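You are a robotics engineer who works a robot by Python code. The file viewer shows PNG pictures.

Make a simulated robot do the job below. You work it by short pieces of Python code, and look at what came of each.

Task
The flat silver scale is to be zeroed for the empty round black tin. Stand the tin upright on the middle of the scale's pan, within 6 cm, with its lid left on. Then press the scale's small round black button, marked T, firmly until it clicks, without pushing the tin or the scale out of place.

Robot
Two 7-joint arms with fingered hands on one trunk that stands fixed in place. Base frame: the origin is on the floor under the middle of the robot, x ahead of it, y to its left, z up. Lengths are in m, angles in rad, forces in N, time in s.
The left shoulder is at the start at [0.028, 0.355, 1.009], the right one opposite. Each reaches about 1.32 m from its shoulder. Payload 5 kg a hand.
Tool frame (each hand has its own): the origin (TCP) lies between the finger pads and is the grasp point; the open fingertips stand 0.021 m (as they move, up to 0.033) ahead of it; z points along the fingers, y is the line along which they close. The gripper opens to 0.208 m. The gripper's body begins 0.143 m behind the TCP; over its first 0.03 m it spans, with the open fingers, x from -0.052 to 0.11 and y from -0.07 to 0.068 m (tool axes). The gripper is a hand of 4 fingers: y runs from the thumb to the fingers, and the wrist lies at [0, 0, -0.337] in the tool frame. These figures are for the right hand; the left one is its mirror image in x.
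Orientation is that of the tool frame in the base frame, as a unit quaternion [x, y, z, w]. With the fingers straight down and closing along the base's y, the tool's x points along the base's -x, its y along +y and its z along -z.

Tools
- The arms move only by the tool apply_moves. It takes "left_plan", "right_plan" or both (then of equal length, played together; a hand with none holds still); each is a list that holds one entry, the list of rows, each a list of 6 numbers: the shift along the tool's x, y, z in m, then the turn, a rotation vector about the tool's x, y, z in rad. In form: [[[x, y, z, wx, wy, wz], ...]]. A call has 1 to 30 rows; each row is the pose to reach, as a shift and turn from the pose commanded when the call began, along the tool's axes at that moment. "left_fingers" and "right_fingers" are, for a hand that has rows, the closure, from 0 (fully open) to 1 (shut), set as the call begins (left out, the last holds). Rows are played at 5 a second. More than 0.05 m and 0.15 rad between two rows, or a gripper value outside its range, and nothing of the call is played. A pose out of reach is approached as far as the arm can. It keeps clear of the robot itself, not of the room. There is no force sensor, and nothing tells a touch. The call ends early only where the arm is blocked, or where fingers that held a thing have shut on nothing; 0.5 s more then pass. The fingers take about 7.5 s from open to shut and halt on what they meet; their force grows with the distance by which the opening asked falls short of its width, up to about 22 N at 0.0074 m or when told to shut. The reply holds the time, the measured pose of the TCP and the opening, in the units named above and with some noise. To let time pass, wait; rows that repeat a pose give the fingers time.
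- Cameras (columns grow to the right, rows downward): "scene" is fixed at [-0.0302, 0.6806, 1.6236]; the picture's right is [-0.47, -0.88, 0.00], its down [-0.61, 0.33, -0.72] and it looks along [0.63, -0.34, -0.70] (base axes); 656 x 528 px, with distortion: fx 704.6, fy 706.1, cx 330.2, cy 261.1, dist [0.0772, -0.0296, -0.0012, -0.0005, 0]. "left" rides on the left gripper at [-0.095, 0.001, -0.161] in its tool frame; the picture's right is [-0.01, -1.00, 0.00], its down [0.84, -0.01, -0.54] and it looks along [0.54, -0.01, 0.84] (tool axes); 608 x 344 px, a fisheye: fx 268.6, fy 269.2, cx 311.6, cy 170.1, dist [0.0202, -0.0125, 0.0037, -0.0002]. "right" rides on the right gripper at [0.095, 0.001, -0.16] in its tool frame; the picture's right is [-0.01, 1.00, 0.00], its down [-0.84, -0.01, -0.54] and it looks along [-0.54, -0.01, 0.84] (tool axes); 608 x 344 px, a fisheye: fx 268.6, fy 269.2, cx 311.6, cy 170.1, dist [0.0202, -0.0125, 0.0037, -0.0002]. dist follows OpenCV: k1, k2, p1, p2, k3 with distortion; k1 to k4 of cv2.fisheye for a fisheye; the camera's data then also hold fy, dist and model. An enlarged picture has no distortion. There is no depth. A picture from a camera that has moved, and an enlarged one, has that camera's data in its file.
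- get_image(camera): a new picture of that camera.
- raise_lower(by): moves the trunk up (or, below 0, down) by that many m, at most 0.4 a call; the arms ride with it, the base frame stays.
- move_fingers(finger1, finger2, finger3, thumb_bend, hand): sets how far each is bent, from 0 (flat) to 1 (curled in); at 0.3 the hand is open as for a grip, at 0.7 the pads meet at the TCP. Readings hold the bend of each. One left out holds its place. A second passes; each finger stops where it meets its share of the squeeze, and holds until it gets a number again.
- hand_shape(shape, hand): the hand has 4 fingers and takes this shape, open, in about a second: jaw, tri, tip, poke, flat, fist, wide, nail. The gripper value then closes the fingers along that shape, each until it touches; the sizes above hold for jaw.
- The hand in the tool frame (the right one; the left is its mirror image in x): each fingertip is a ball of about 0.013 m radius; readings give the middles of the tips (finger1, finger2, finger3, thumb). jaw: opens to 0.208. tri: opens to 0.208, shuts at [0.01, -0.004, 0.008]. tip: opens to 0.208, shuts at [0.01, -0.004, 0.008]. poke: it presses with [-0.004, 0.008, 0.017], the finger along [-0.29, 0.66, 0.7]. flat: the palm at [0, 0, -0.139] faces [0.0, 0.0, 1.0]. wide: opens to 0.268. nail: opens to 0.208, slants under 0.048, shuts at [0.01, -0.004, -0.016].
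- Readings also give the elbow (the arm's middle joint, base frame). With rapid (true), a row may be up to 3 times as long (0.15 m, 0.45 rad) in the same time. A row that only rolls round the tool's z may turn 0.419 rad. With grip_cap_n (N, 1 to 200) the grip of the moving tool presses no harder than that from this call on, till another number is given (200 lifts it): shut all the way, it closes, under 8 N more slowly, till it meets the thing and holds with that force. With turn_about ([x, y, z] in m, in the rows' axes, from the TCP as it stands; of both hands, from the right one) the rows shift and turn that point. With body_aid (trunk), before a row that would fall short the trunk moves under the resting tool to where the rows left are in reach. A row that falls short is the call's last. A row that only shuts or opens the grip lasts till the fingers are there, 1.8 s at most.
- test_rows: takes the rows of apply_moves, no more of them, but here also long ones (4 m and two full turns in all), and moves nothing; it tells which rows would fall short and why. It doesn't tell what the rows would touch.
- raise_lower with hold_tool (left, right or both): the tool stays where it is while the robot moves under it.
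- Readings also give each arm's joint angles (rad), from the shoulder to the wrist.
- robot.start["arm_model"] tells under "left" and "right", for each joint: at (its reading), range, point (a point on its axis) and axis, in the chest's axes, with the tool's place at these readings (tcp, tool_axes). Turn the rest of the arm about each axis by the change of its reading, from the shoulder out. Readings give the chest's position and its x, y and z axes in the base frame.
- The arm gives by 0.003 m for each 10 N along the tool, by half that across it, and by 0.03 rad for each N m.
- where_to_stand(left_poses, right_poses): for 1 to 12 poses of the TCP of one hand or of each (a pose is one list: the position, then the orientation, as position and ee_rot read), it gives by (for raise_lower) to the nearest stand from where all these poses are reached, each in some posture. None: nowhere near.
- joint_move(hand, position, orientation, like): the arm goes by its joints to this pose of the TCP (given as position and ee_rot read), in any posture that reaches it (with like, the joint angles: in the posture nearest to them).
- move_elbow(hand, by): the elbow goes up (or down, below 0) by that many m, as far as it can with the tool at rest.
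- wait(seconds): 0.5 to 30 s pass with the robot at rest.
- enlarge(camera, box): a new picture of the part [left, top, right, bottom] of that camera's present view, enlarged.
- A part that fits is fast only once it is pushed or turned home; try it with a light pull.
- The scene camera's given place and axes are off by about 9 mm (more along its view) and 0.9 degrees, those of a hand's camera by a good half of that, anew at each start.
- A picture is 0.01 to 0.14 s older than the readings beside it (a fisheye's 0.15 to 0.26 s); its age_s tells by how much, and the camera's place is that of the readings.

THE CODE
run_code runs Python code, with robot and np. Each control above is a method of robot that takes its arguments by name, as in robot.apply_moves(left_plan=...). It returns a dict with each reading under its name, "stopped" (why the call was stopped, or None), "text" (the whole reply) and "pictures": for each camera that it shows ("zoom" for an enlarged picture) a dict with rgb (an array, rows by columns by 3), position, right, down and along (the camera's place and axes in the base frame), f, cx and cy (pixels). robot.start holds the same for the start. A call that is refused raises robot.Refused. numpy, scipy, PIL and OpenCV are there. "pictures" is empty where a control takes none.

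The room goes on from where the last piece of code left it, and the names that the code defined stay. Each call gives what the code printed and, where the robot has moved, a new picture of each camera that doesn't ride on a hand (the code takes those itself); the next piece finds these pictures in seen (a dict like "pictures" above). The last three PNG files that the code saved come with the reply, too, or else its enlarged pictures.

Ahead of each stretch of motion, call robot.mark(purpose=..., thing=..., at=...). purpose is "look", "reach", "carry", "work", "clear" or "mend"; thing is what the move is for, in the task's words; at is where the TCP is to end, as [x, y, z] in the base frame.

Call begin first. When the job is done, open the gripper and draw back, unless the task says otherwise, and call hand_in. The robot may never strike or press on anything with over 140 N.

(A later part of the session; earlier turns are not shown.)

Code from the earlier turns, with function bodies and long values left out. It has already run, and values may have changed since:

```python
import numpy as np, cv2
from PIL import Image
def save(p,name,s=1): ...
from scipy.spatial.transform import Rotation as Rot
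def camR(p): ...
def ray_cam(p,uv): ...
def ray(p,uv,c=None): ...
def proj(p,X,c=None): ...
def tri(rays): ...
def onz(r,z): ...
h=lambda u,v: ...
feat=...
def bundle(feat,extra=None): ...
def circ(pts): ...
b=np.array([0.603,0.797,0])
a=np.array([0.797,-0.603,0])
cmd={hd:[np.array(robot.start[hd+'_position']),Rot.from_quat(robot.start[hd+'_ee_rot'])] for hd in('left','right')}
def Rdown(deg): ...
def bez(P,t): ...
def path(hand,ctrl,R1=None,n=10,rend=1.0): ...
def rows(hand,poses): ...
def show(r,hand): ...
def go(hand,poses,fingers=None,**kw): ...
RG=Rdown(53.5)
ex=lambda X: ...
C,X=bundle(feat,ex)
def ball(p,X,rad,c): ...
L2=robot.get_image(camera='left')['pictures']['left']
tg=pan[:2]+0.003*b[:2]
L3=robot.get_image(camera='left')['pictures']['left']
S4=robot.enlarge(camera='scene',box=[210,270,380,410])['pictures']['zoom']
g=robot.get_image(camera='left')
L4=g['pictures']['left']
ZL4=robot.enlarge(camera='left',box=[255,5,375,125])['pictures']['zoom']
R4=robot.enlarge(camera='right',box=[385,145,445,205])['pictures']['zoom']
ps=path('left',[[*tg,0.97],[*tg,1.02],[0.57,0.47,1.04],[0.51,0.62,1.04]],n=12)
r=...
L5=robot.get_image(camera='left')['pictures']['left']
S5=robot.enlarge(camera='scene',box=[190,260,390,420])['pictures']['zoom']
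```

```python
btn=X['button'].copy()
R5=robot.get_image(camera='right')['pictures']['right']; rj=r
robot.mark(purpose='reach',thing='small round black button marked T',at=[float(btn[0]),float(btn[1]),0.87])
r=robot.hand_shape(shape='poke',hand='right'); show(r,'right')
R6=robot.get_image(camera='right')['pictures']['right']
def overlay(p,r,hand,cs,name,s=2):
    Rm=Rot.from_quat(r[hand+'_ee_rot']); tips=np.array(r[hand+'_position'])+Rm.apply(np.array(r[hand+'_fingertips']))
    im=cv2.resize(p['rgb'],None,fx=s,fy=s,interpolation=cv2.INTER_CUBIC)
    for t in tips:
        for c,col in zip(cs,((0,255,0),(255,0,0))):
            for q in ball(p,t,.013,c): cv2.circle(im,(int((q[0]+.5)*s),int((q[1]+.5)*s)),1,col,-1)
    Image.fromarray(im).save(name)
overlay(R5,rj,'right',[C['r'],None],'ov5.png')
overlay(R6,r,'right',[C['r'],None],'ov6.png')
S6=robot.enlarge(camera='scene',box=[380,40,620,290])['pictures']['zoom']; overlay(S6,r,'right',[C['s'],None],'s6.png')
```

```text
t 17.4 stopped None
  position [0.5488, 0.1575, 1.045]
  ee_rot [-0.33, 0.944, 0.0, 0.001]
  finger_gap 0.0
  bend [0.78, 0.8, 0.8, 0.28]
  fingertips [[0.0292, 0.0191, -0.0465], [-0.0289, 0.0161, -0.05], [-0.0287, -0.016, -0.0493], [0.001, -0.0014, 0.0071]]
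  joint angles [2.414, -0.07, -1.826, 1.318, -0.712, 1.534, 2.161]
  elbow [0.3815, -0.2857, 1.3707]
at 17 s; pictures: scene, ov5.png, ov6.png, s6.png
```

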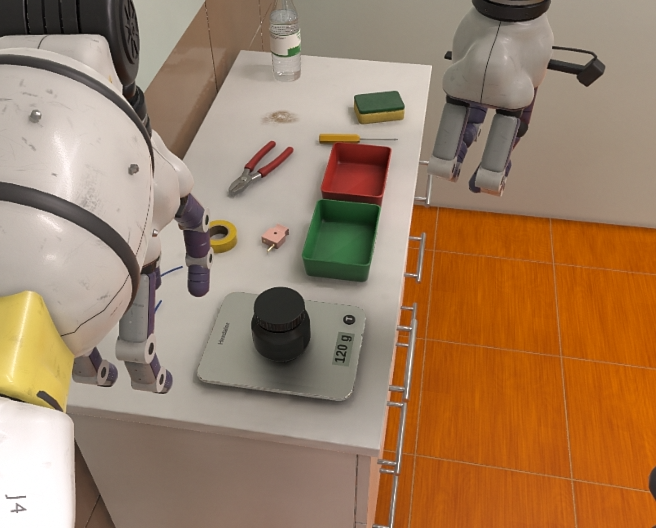

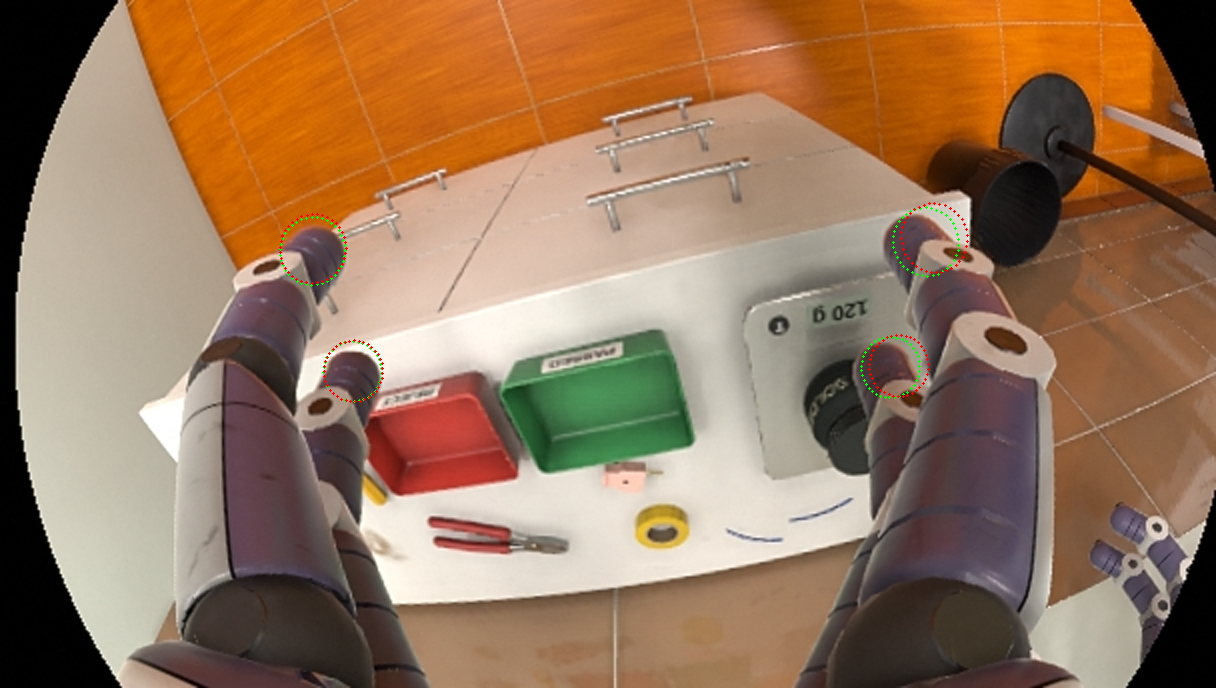

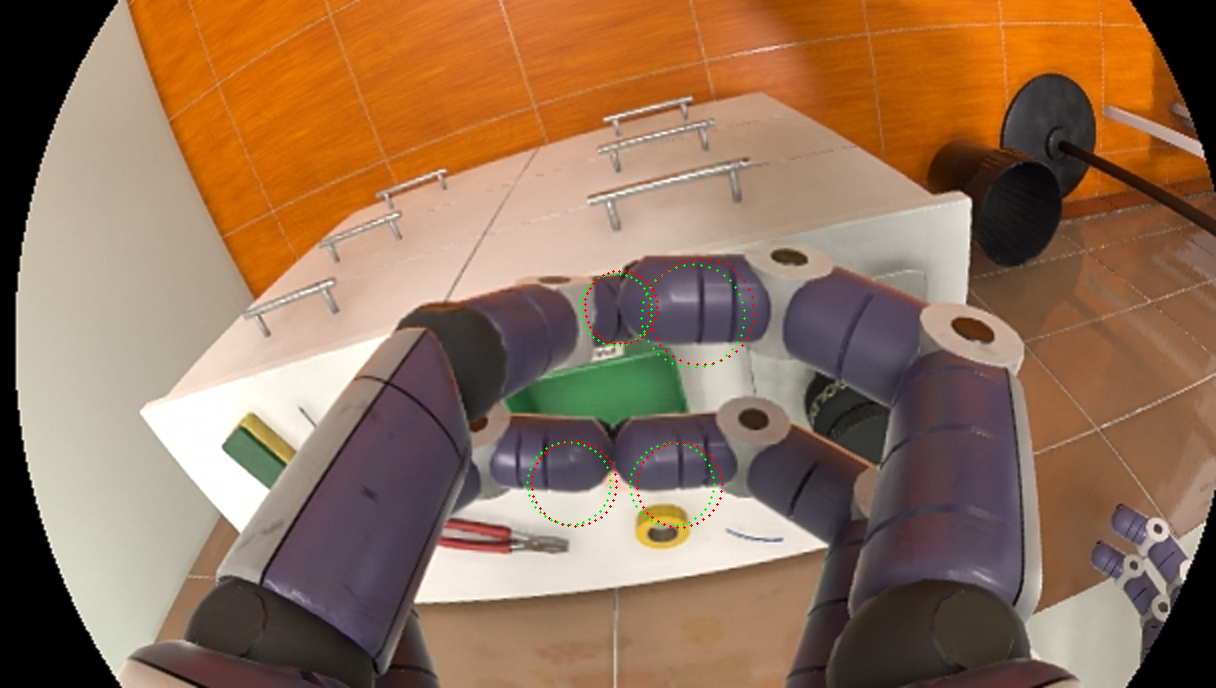

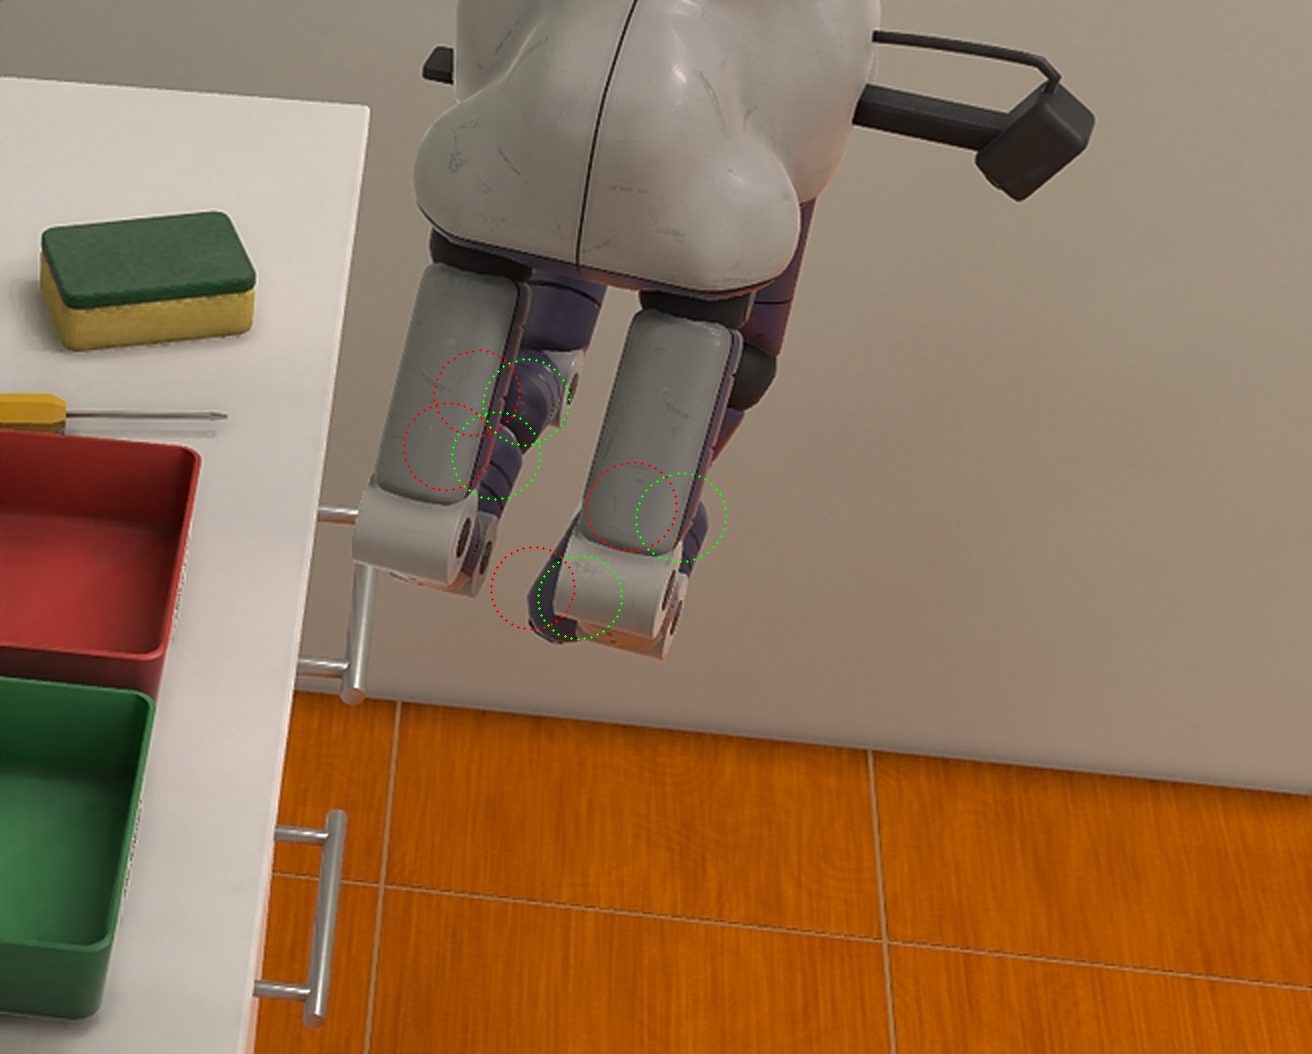

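```python
tipT=np.array([0.0003,-0.0009,0.0077])
RP=Rdown(67)*Rot.from_rotvec([np.radians(18),0,0])
print('down in tool',RP.inv().apply([0,0,-1]),'finger',RP.apply([-0.29,0.66,0.7]))
def tcp_for(gap,B=None):
    B=btn if B is None else B
    return B+np.array([0,0,0.013+gap])-RP.apply(tipT)
ph=tcp_for(0.06)
ps=path('right',[[ph[0],ph[1]-0.05,1.03],[ph[0],ph[1],0.98],ph],RP,n=11,rend=0.9)
print(ph, tcp_for(0))
for q in [(-0.029,0.016,-0.05),(-0.029,0.045,-0.05),(-0.029,0.08,-0.06),(0.029,0.08,-0.06),(-0.029,-0.08,-0.06)]:
    w=tcp_for(-0.003)+RP.apply(q); print(w,np.linalg.norm(w[:2]-tg))
print(robot.test_rows(right_plan=[rows('right',ps+[(tcp_for(-0.01),RP)])])['text'])
```

```text
down in tool [0.     0.309  0.9511] finger [-0.2654  0.4277 -0.8697]
[0.5666 0.3433 0.917 ] [0.5666 0.3433 0.857 ]
[0.5497 0.382  0.8966] 0.06938780076260789
[0.5243 0.3927 0.8877] 0.07521700489051283
[0.4909 0.407  0.8864] 0.09537281162431392
[0.4682 0.3536 0.8864] 0.14320300247364282
[0.6309 0.3475 0.9358] 0.11105343902354972
right hand would fall short: row 4, 5, 6, 7, 8, 9, 10, 11, 12 (row 4: the arm would meet the robot's body; short by 0.009 m and 0.017 rad; no clear posture reaches the last pose from here; it does with the tool turned by [0.471, 0.209, 0.122] rad about the base axes; with body_aid the robot looks for a place from which the rows are in reach)
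right fingertips at the last pose, as now bent (base frame): [[0.526, 0.33, 0.885], [0.55, 0.382, 0.889], [0.578, 0.371, 0.899], [0.571, 0.341, 0.841]]
at 17 s; pictures: scene
```

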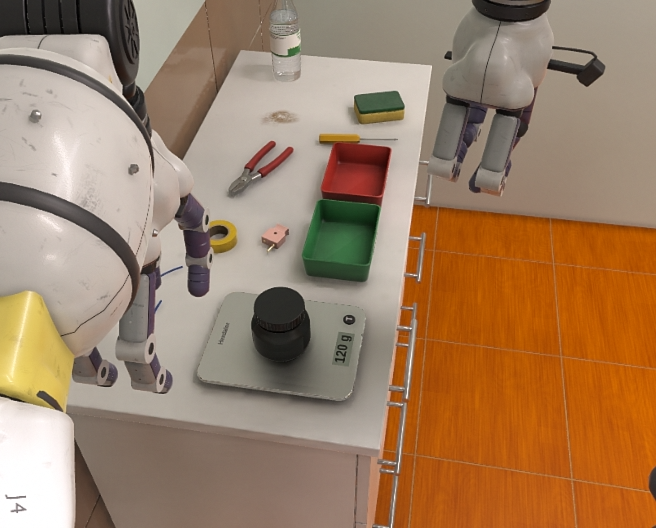

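```python
def try_(th,lx,ly,hand='right'):
    global RP
    RP=Rdown(th)*Rot.from_rotvec([np.radians(lx),np.radians(ly),0])
    ph=tcp_for(0.06)
    ps=path('right',[[ph[0],ph[1]-0.05,1.03],[ph[0],ph[1],0.98],ph],RP,n=11,rend=0.9)
    t=robot.test_rows(right_plan=[rows('right',ps+[(tcp_for(-0.01),RP)])])['text'].split('\n')[0]
    print(th,lx,ly,'finger',RP.apply([-0.29,0.66,0.7]),'wrist',tcp_for(0)+RP.apply([0,0,-.337]),t)
for args in [(67,0,0),(67,0,-10),(67,10,-15),(50,0,-15),(50,10,-20),(90,0,0),(120,10,0),(150,15,0),(180,20,0)]:
    try_(*args)
```

```text
67 0 0 finger [-0.4942  0.5248 -0.7   ] wrist [0.5688 0.3424 1.1947] right hand would fall short: row 5, 6, 7, 8, 9, 10, 11, 12 (row 5: the arm would meet the robot's body; short by 0.019 m and 0.052 rad; no clear posture reaches the last pose from here; it does with the tool turned by [0.244, 0.105, 0.0] rad about the base axes; with body_aid the robot looks for a place from which the rows are in reach)
67 0 -10 finger [-0.4484  0.6327 -0.639 ] wrist [0.5454 0.2873 1.1895] right hand would fall short: row 6, 7, 8, 9, 10, 11, 12 (row 6: the arm would meet the robot's body; short by 0.01 m and 0.017 rad; the last pose is in reach with the trunk moved by 0.2 m; with body_aid the robot looks for a place from which the rows are in reach)
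67 10 -15 finger [-0.3081  0.6472 -0.7043] wrist [0.4796 0.2838 1.1777] right hand would fall short: row 7, 8, 9, 10, 11, 12 (row 7: the arm would meet the robot's body; short by 0.02 m and 0.052 rad; the last pose is in reach with the trunk moved by 0.2 m; with body_aid the robot looks for a place from which the rows are in reach)
50 0 -15 finger [-0.2091  0.7776 -0.6011] wrist [0.5116 0.2742 1.183 ] right hand would fall short: row 8 (row 8: the arm would meet the robot's body; short by 0.018 m and 0.035 rad; another posture of the arm reaches the last pose; with body_aid the robot looks for a place from which the rows are in reach)
50 10 -20 finger [-0.0724  0.7534 -0.661 ] wrist [0.4487 0.2904 1.1687] right hand would fall short: row 7, 8, 9, 10, 11, 12 (row 7: the arm would meet the robot's body; short by 0.016 m and 0.035 rad; the last pose is in reach with the trunk moved by 0.15 m; with body_aid the robot looks for a place from which the rows are in reach)
90 0 0 finger [-0.66  0.29 -0.7 ] wrist [0.5686 0.342  1.1947] right hand would fall short: row 5, 6, 7, 8, 9, 10, 11, 12 (row 5: the arm would meet the robot's body; short by 0.019 m and 0.087 rad; no clear posture reaches the last pose from here; it does with the tool turned by [0.262, 0.0, 0.0] rad about the base axes; with body_aid the robot looks for a place from which the rows are in reach)
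120 10 0 finger [-0.6026 -0.0131 -0.804 ] wrist [0.5167 0.3116 1.1893] right hand would fall short: row 5, 6, 7, 8, 9, 10, 11, 12 (row 5: the arm would meet the robot's body; short by 0.008 m and 0.052 rad; no clear posture reaches the last pose from here; it does with the tool turned by [0.122, -0.227, 0.0] rad about the base axes; with body_aid the robot looks for a place from which the rows are in reach)
150 15 0 finger [-0.4793 -0.2502 -0.847 ] wrist [0.5242 0.2639 1.1827] every row is in reach
180 20 0 finger [-0.29   -0.3808 -0.8835] wrist [0.5692 0.223  1.1736] every row is in reach
at 17 s; pictures: scene
```

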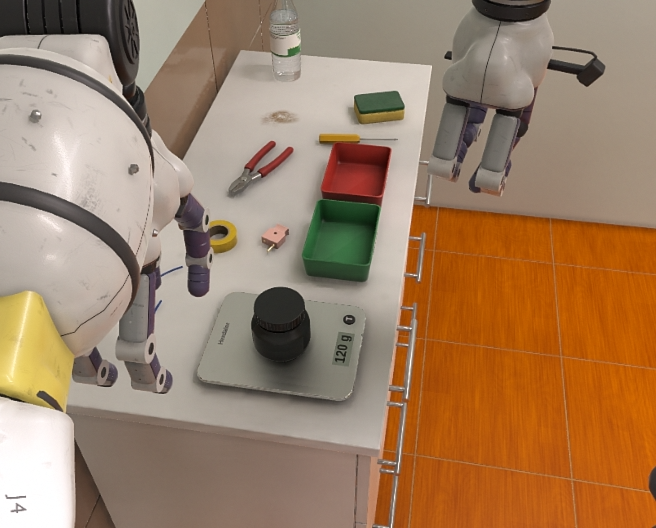

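```python
RP=Rdown(143.5)*Rot.from_rotvec([np.radians(24),0,0])
ph=tcp_for(0.06)
ps=path('right',[[ph[0],ph[1]-0.07,1.01],[ph[0],ph[1],0.97],ph],RP,n=18)
rr=np.array(rows('right',ps)); print(max((ps[i][1].inv()*ps[i+1][1]).magnitude() for i in range(17)))
for q in [(-0.029,-0.016,-0.05),(-0.029,-0.045,-0.05),(-0.029,-0.08,-0.06),(0.029,0.08,-0.06),(0.02,-0.05,-0.05)]:
    w=tcp_for(-0.003)+RP.apply(q); print(w,np.linalg.norm(w[:2]-tg))
t=robot.test_rows(right_plan=[rows('right',ps+[(tcp_for(-0.012),RP)])])['text']; print(t)
if t.startswith('every row'):
    robot.mark(purpose='reach',thing='small round black button marked T',at=[float(v) for v in ph])
    r=go('right',ps)
    R7=robot.get_image(camera='right')['pictures']['right']; overlay(R7,r,'right',[C['r'],None],'ov7.png')
    ZR7=robot.enlarge(camera='right',box=[270,60,390,220])['pictures']['zoom']; overlay(ZR7,r,'right',[C['r'],None],'zr7.png')
    S7=robot.enlarge(camera='scene',box=[275,245,425,375])['pictures']['zoom']; overlay(S7,r,'right',[C['s']],'s7.png')
```

```text
0.13944966592782776
[0.5402 0.3514 0.9058] 0.10125236740063306
[0.5559 0.3727 0.9176] 0.07588479861568308
[0.5725 0.3951 0.941 ] 0.05043073368304653
[0.5322 0.2431 0.8759] 0.20727451303610864
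[0.5981 0.3472 0.9197] 0.10000622366622755
every row is in reach
right fingertips at the last pose, as now bent (base frame): [[0.569, 0.293, 0.879], [0.523, 0.328, 0.883], [0.541, 0.352, 0.897], [0.571, 0.342, 0.839]]
t 21.5 stopped None
  position [0.5691, 0.3376, 0.9179]
  ee_rot [0.929, -0.305, 0.065, -0.2]
  finger_gap 0.0
  bend [0.81, 0.8, 0.81, 0.31]
  fingertips [[0.0289, 0.0179, -0.0528], [-0.0294, 0.0183, -0.0526], [-0.029, -0.0183, -0.0526], [-0.0002, -0.0001, 0.0088]]
  joint angles [2.145, -0.152, -1.674, 1.485, -1.29, 1.117, 0.719]
  elbow [0.4558, -0.2409, 1.2632]
  cmd [0.5669 0.3387 0.9166] [-0.9289  0.3063 -0.0651  0.1975]
at 21 s; pictures: scene, ov7.png, zr7.png, s7.png
```

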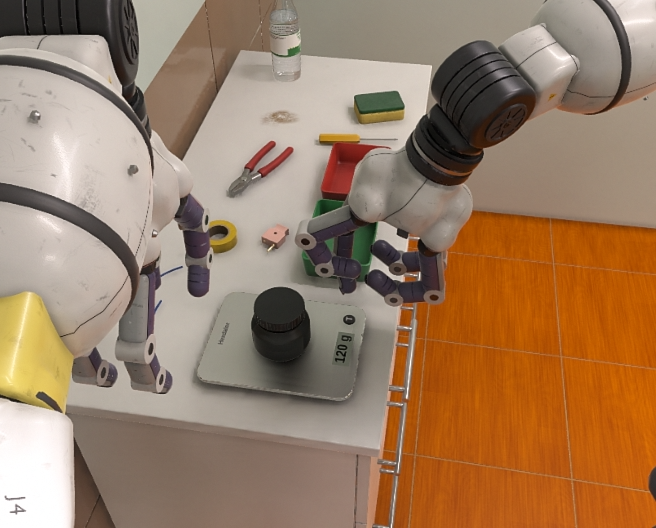

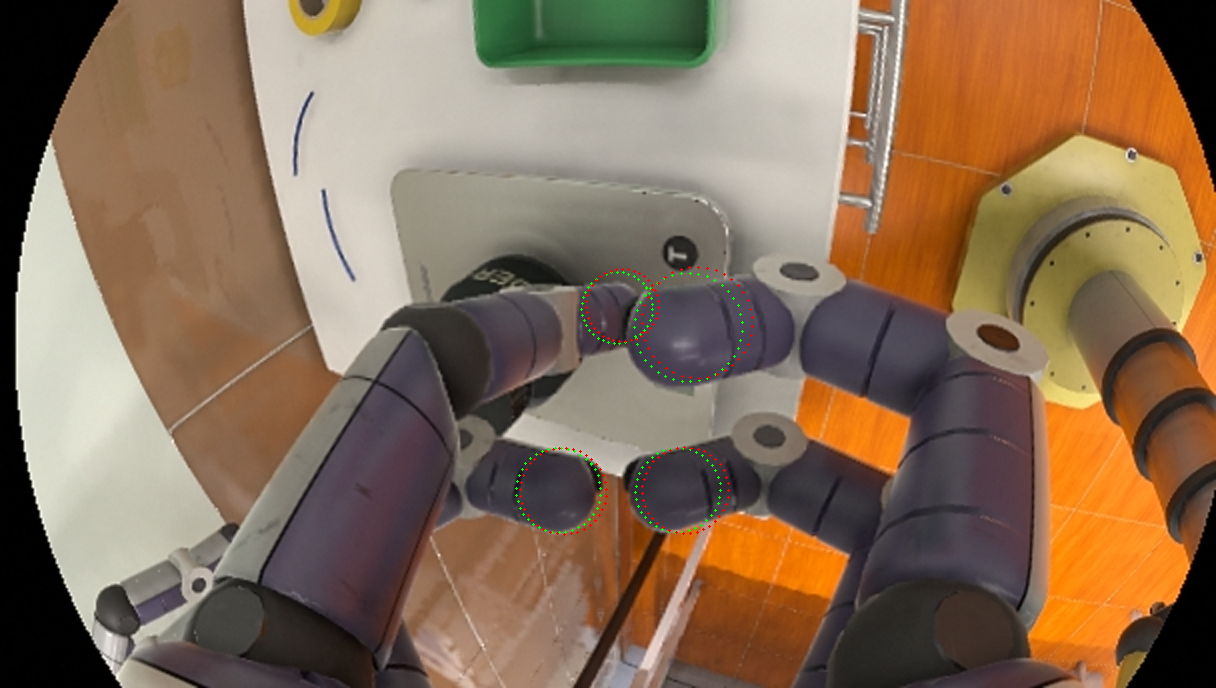

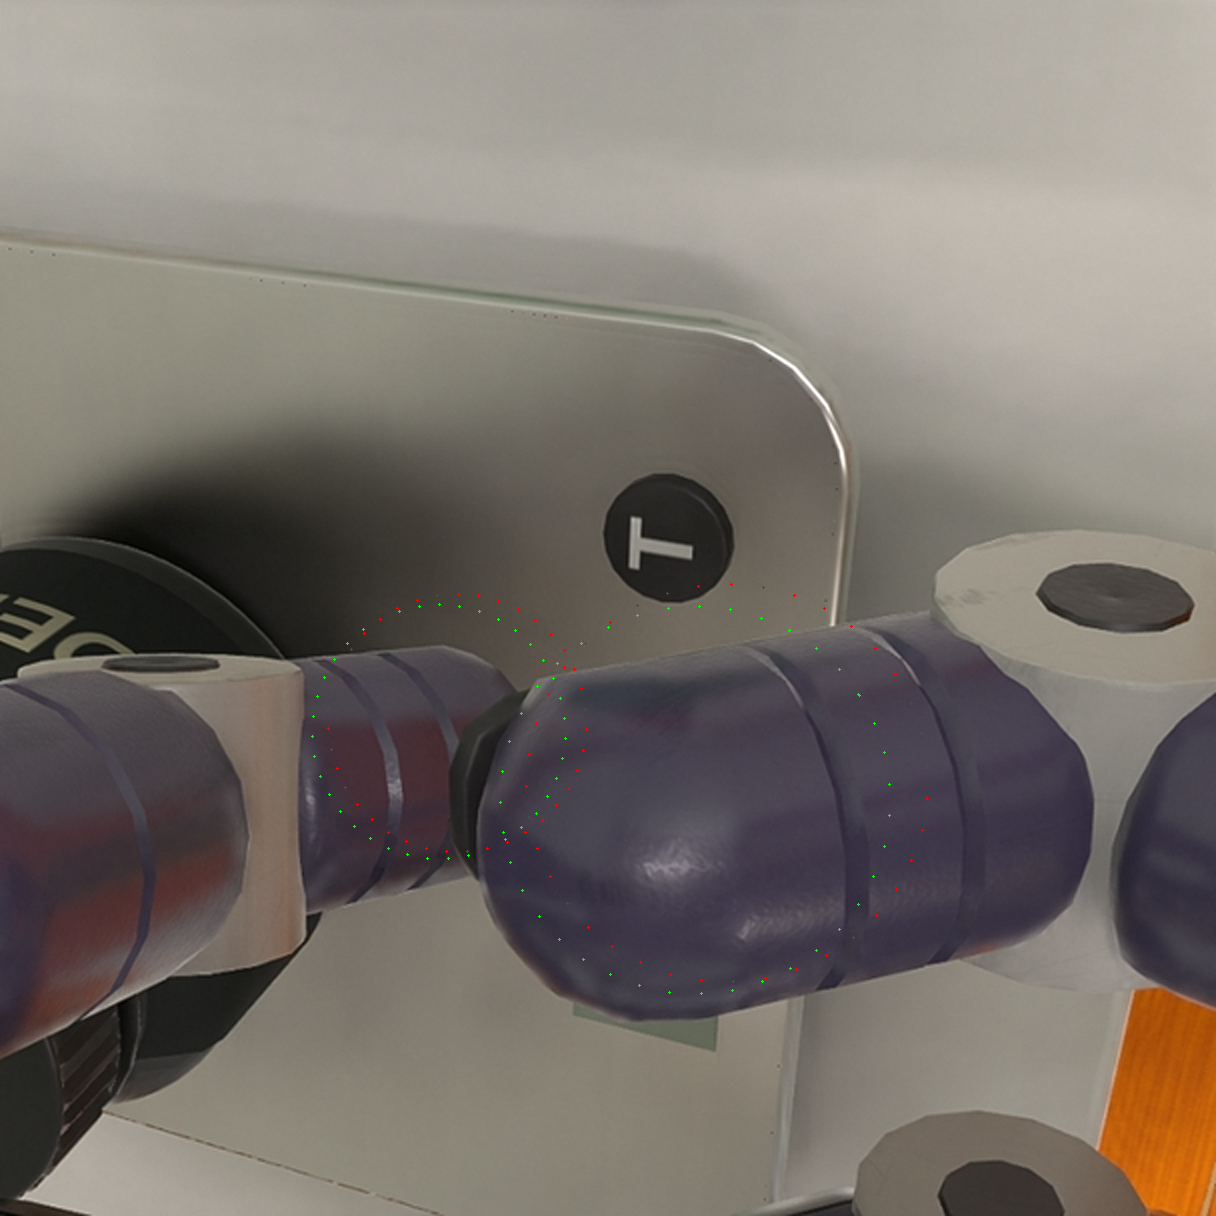

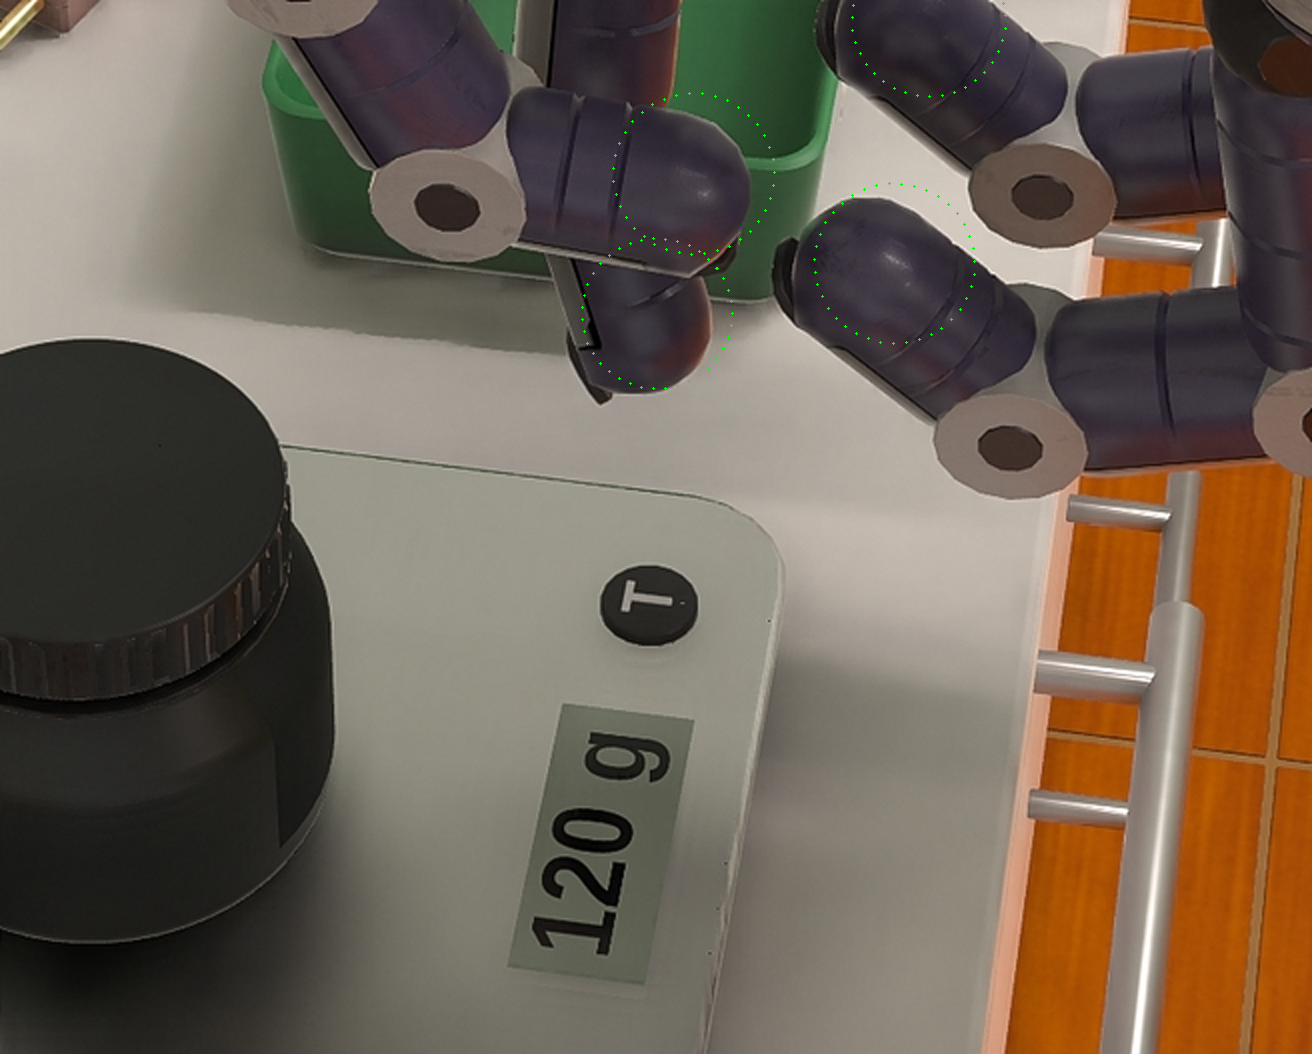

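```python
print('right cam -> button',onz(ray(ZR7,h(664,545),C['r']),.837),onz(ray(ZR7,h(664,545)),.837))
print('scene cam -> button',onz(ray(S7,h(648,600),C['s']),.837))
print(ZR7['position'],R7['position'],cmd['right'][0]+RP.apply([0.095,0.001,-0.16]))
T7=cmd['right'][0]+RP.apply([[0.029,0.018,-0.0527],[-0.029,0.018,-0.0527],[-0.029,-0.018,-0.0527],[0,-0.0004,0.0082]])
feat['f1']=[('s',S7,h(908,35)),('r',ZR7,h(672,830))]
feat['f2']=[('s',S7,h(870,272)),('r',R7,h(674,490))]
feat['f3']=[('s',S7,h(675,185)),('r',R7,h(557,490))]
feat['th']=[('s',S7,h(640,320)),('r',ZR7,h(432,768))]
feat['button']=feat['button'][:4]+[('r',ZR7,h(664,545))]
for k,q in (('wA1',(313,93)),('wA2',(295,175)),('wB1',(324,190)),('wB2',(354,280))):
    feat[k]=[f for f in feat[k] if f[1] is not R7]+[('r',R7,h(*q))]
feat['H']=feat['H'][:4]+[('l',ZL4,h(379,309))]
ex2=lambda X:np.r_[ex(X),np.concatenate([(X[k]-T7[i])/0.0012 for i,k in enumerate(('f1','f2','f3','th'))])]
C2,X2=bundle(feat,ex2); print(C2)
for k in X2: print(k,X2[k])
print(T7)
ZL7=robot.get_image(camera='left')['pictures']['left']
uv=proj(ZL7,T7[3],C2['l'])[0]; print(uv)
S7b=robot.enlarge(camera='scene',box=[320,265,380,335])['pictures']['zoom']; save(S7b,'s7b.png',2)
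save(ZL7,'l7.png',2)
```

```text
right cam -> button [0.5639 0.3464 0.837 ] [0.5642 0.3492 0.837 ]
scene cam -> button [0.5693 0.3418 0.837 ]
[0.6041 0.2283 1.0632] [0.6041 0.2283 1.0632] [0.604  0.2292 1.0624]
cost 25.315586984684572
{'s': array([-0.0034, -0.0048, -0.0085, -0.0041, -0.0083, -0.008 ]), 'l': array([-0.0039,  0.0002, -0.0002, -0.0001, -0.002 , -0.0042]), 'r': array([ 0.0015, -0.0025, -0.0087, -0.002 ,  0.009 ,  0.0031])}
button [0.565  0.3416 0.8394]
wA1 [0.8035 0.5198 0.8205]
wA2 [0.7788 0.5963 0.8207]
wB1 [0.7471 0.5734 0.8206]
wB2 [0.676  0.6102 0.8204]
plug [0.7944 0.3577 0.8332]
H [0.6122 0.5261 0.8377]
r [0.6412 0.5035 0.8375]
lid [0.6078 0.6065 0.8946]
tape [0.8378 0.4442 0.8375]
d1 [0.5521 0.3663 0.8376]
d2 [0.5377 0.3471 0.8375]
d3 [0.49   0.3835 0.8375]
d4 [0.5045 0.4026 0.8376]
f1 [0.5683 0.2914 0.9566]
f2 [0.5212 0.3255 0.957 ]
f3 [0.5419 0.3526 0.9721]
th [0.5689 0.342  0.9094]
[[0.5677 0.291  0.9575]
 [0.5211 0.3255 0.9575]
 [0.5406 0.352  0.9721]
 [0.5691 0.3417 0.9093]]
[442.3882 221.7889]
at 21 s; pictures: s7b.png, l7.png
```

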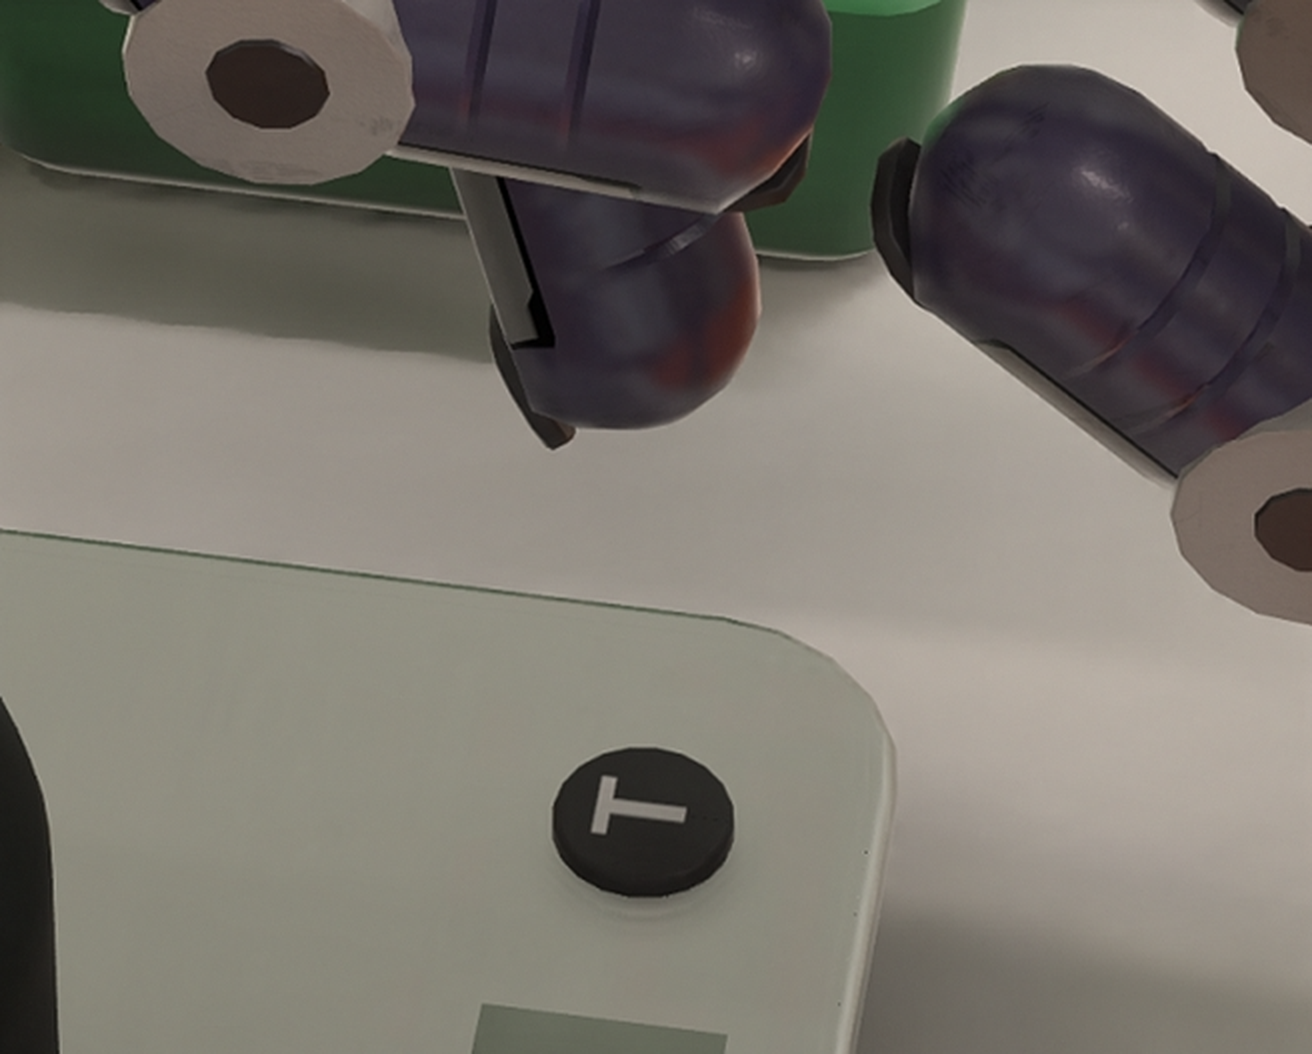

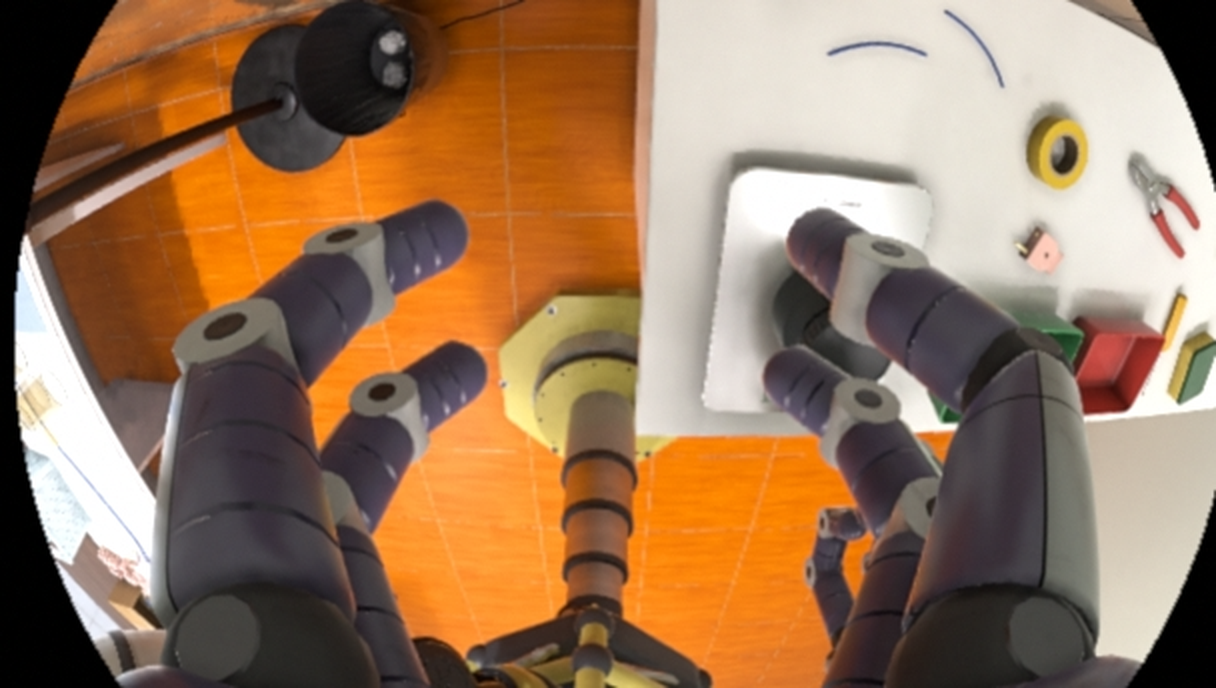

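```python
btn=X2['button']-0.002*b+0.001*a
tipT=np.array([0,-0.0004,0.0082])
p1=tcp_for(0.005)
robot.mark(purpose='reach',thing='small round black button marked T',at=[float(v) for v in p1])
r=go('right',path('right',[tcp_for(0.03),p1],n=5))
ZR8=robot.enlarge(camera='right',box=[270,100,370,200])['pictures']['zoom']; overlay(ZR8,r,'right',[C2['r']],'zr8.png')
S8=robot.enlarge(camera='scene',box=[295,275,405,375])['pictures']['zoom']; overlay(S8,r,'right',[C2['s']],'s8.png')
```

```text
t 22.9 stopped None
  position [0.5632, 0.3368, 0.8652]
  ee_rot [0.929, -0.308, 0.066, -0.197]
  finger_gap 0.0
  bend [0.81, 0.8, 0.81, 0.31]
  fingertips [[0.0289, 0.0179, -0.0528], [-0.0294, 0.0183, -0.0526], [-0.029, -0.0183, -0.0526], [-0.0002, -0.0001, 0.0088]]
  joint angles [2.11, -0.157, -1.726, 1.541, -1.351, 1.058, 0.78]
  elbow [0.4642, -0.2403, 1.2432]
  cmd [0.5623 0.3365 0.8648] [-0.9289  0.3063 -0.0651  0.1975]
at 23 s; pictures: scene, zr8.png, s8.png
```

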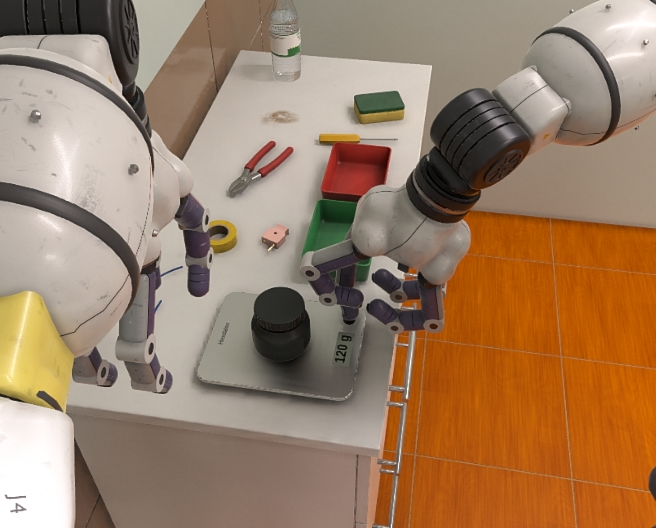

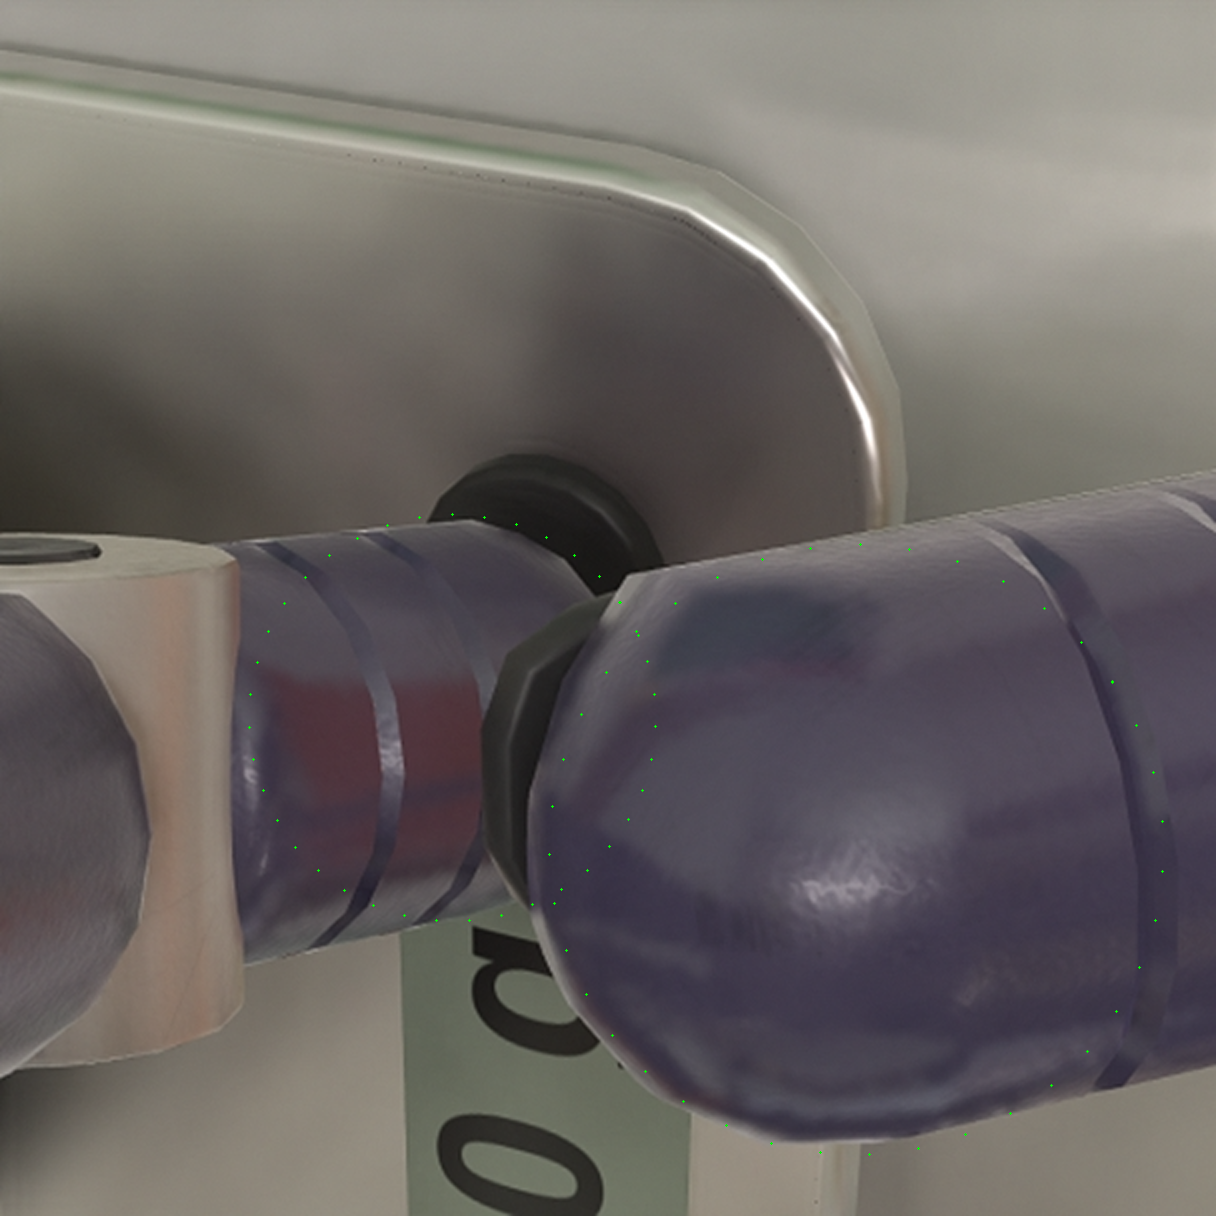

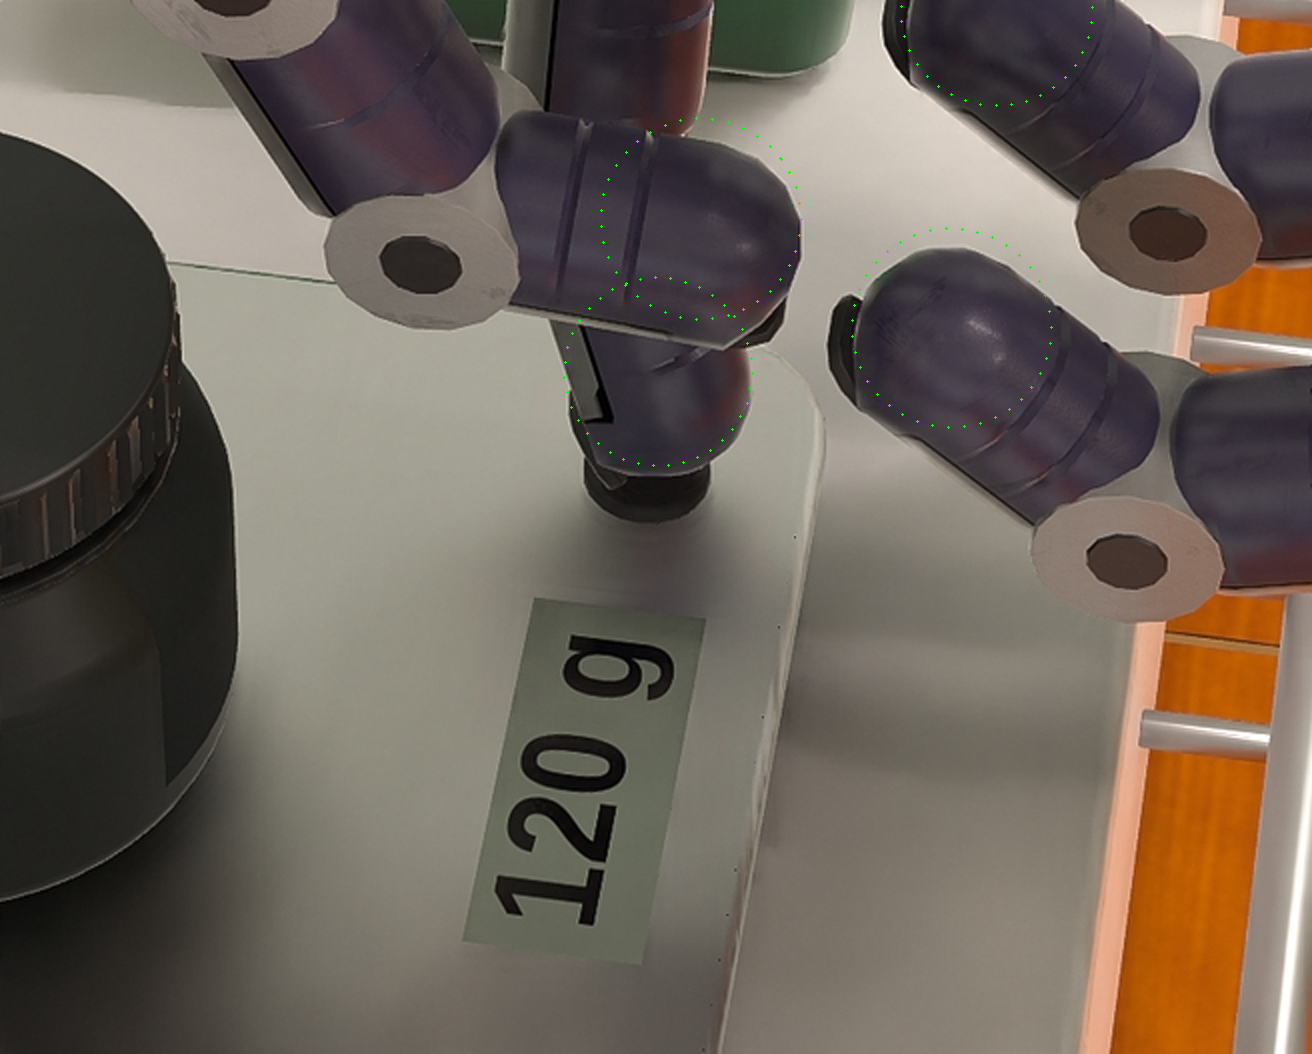

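```python
p2=p1+np.array([0,0,-0.009])
robot.mark(purpose='work',thing='small round black button marked T',at=[float(v) for v in p2])
r=go('right',path('right',[p2],n=4))
S9=robot.enlarge(camera='scene',box=[295,275,405,375])['pictures']['zoom']; save(S9,'s9.png',2)
ZR9=robot.enlarge(camera='right',box=[270,100,370,200])['pictures']['zoom']; save(ZR9,'zr9.png')
```

```text
t 24.0 stopped None
  position [0.5626, 0.3371, 0.8625]
  ee_rot [0.928, -0.307, 0.067, -0.201]
  finger_gap 0.0
  bend [0.81, 0.8, 0.81, 0.3]
  fingertips [[0.0289, 0.0179, -0.0528], [-0.0294, 0.0183, -0.0526], [-0.029, -0.0183, -0.0526], [-0.0002, -0.0001, 0.0088]]
  joint angles [2.107, -0.155, -1.73, 1.548, -1.36, 1.051, 0.789]
  elbow [0.4652, -0.2403, 1.2432]
  cmd [0.5623 0.3365 0.8558] [-0.9289  0.3063 -0.0651  0.1975]
at 24 s; pictures: scene, s9.png, zr9.png
```

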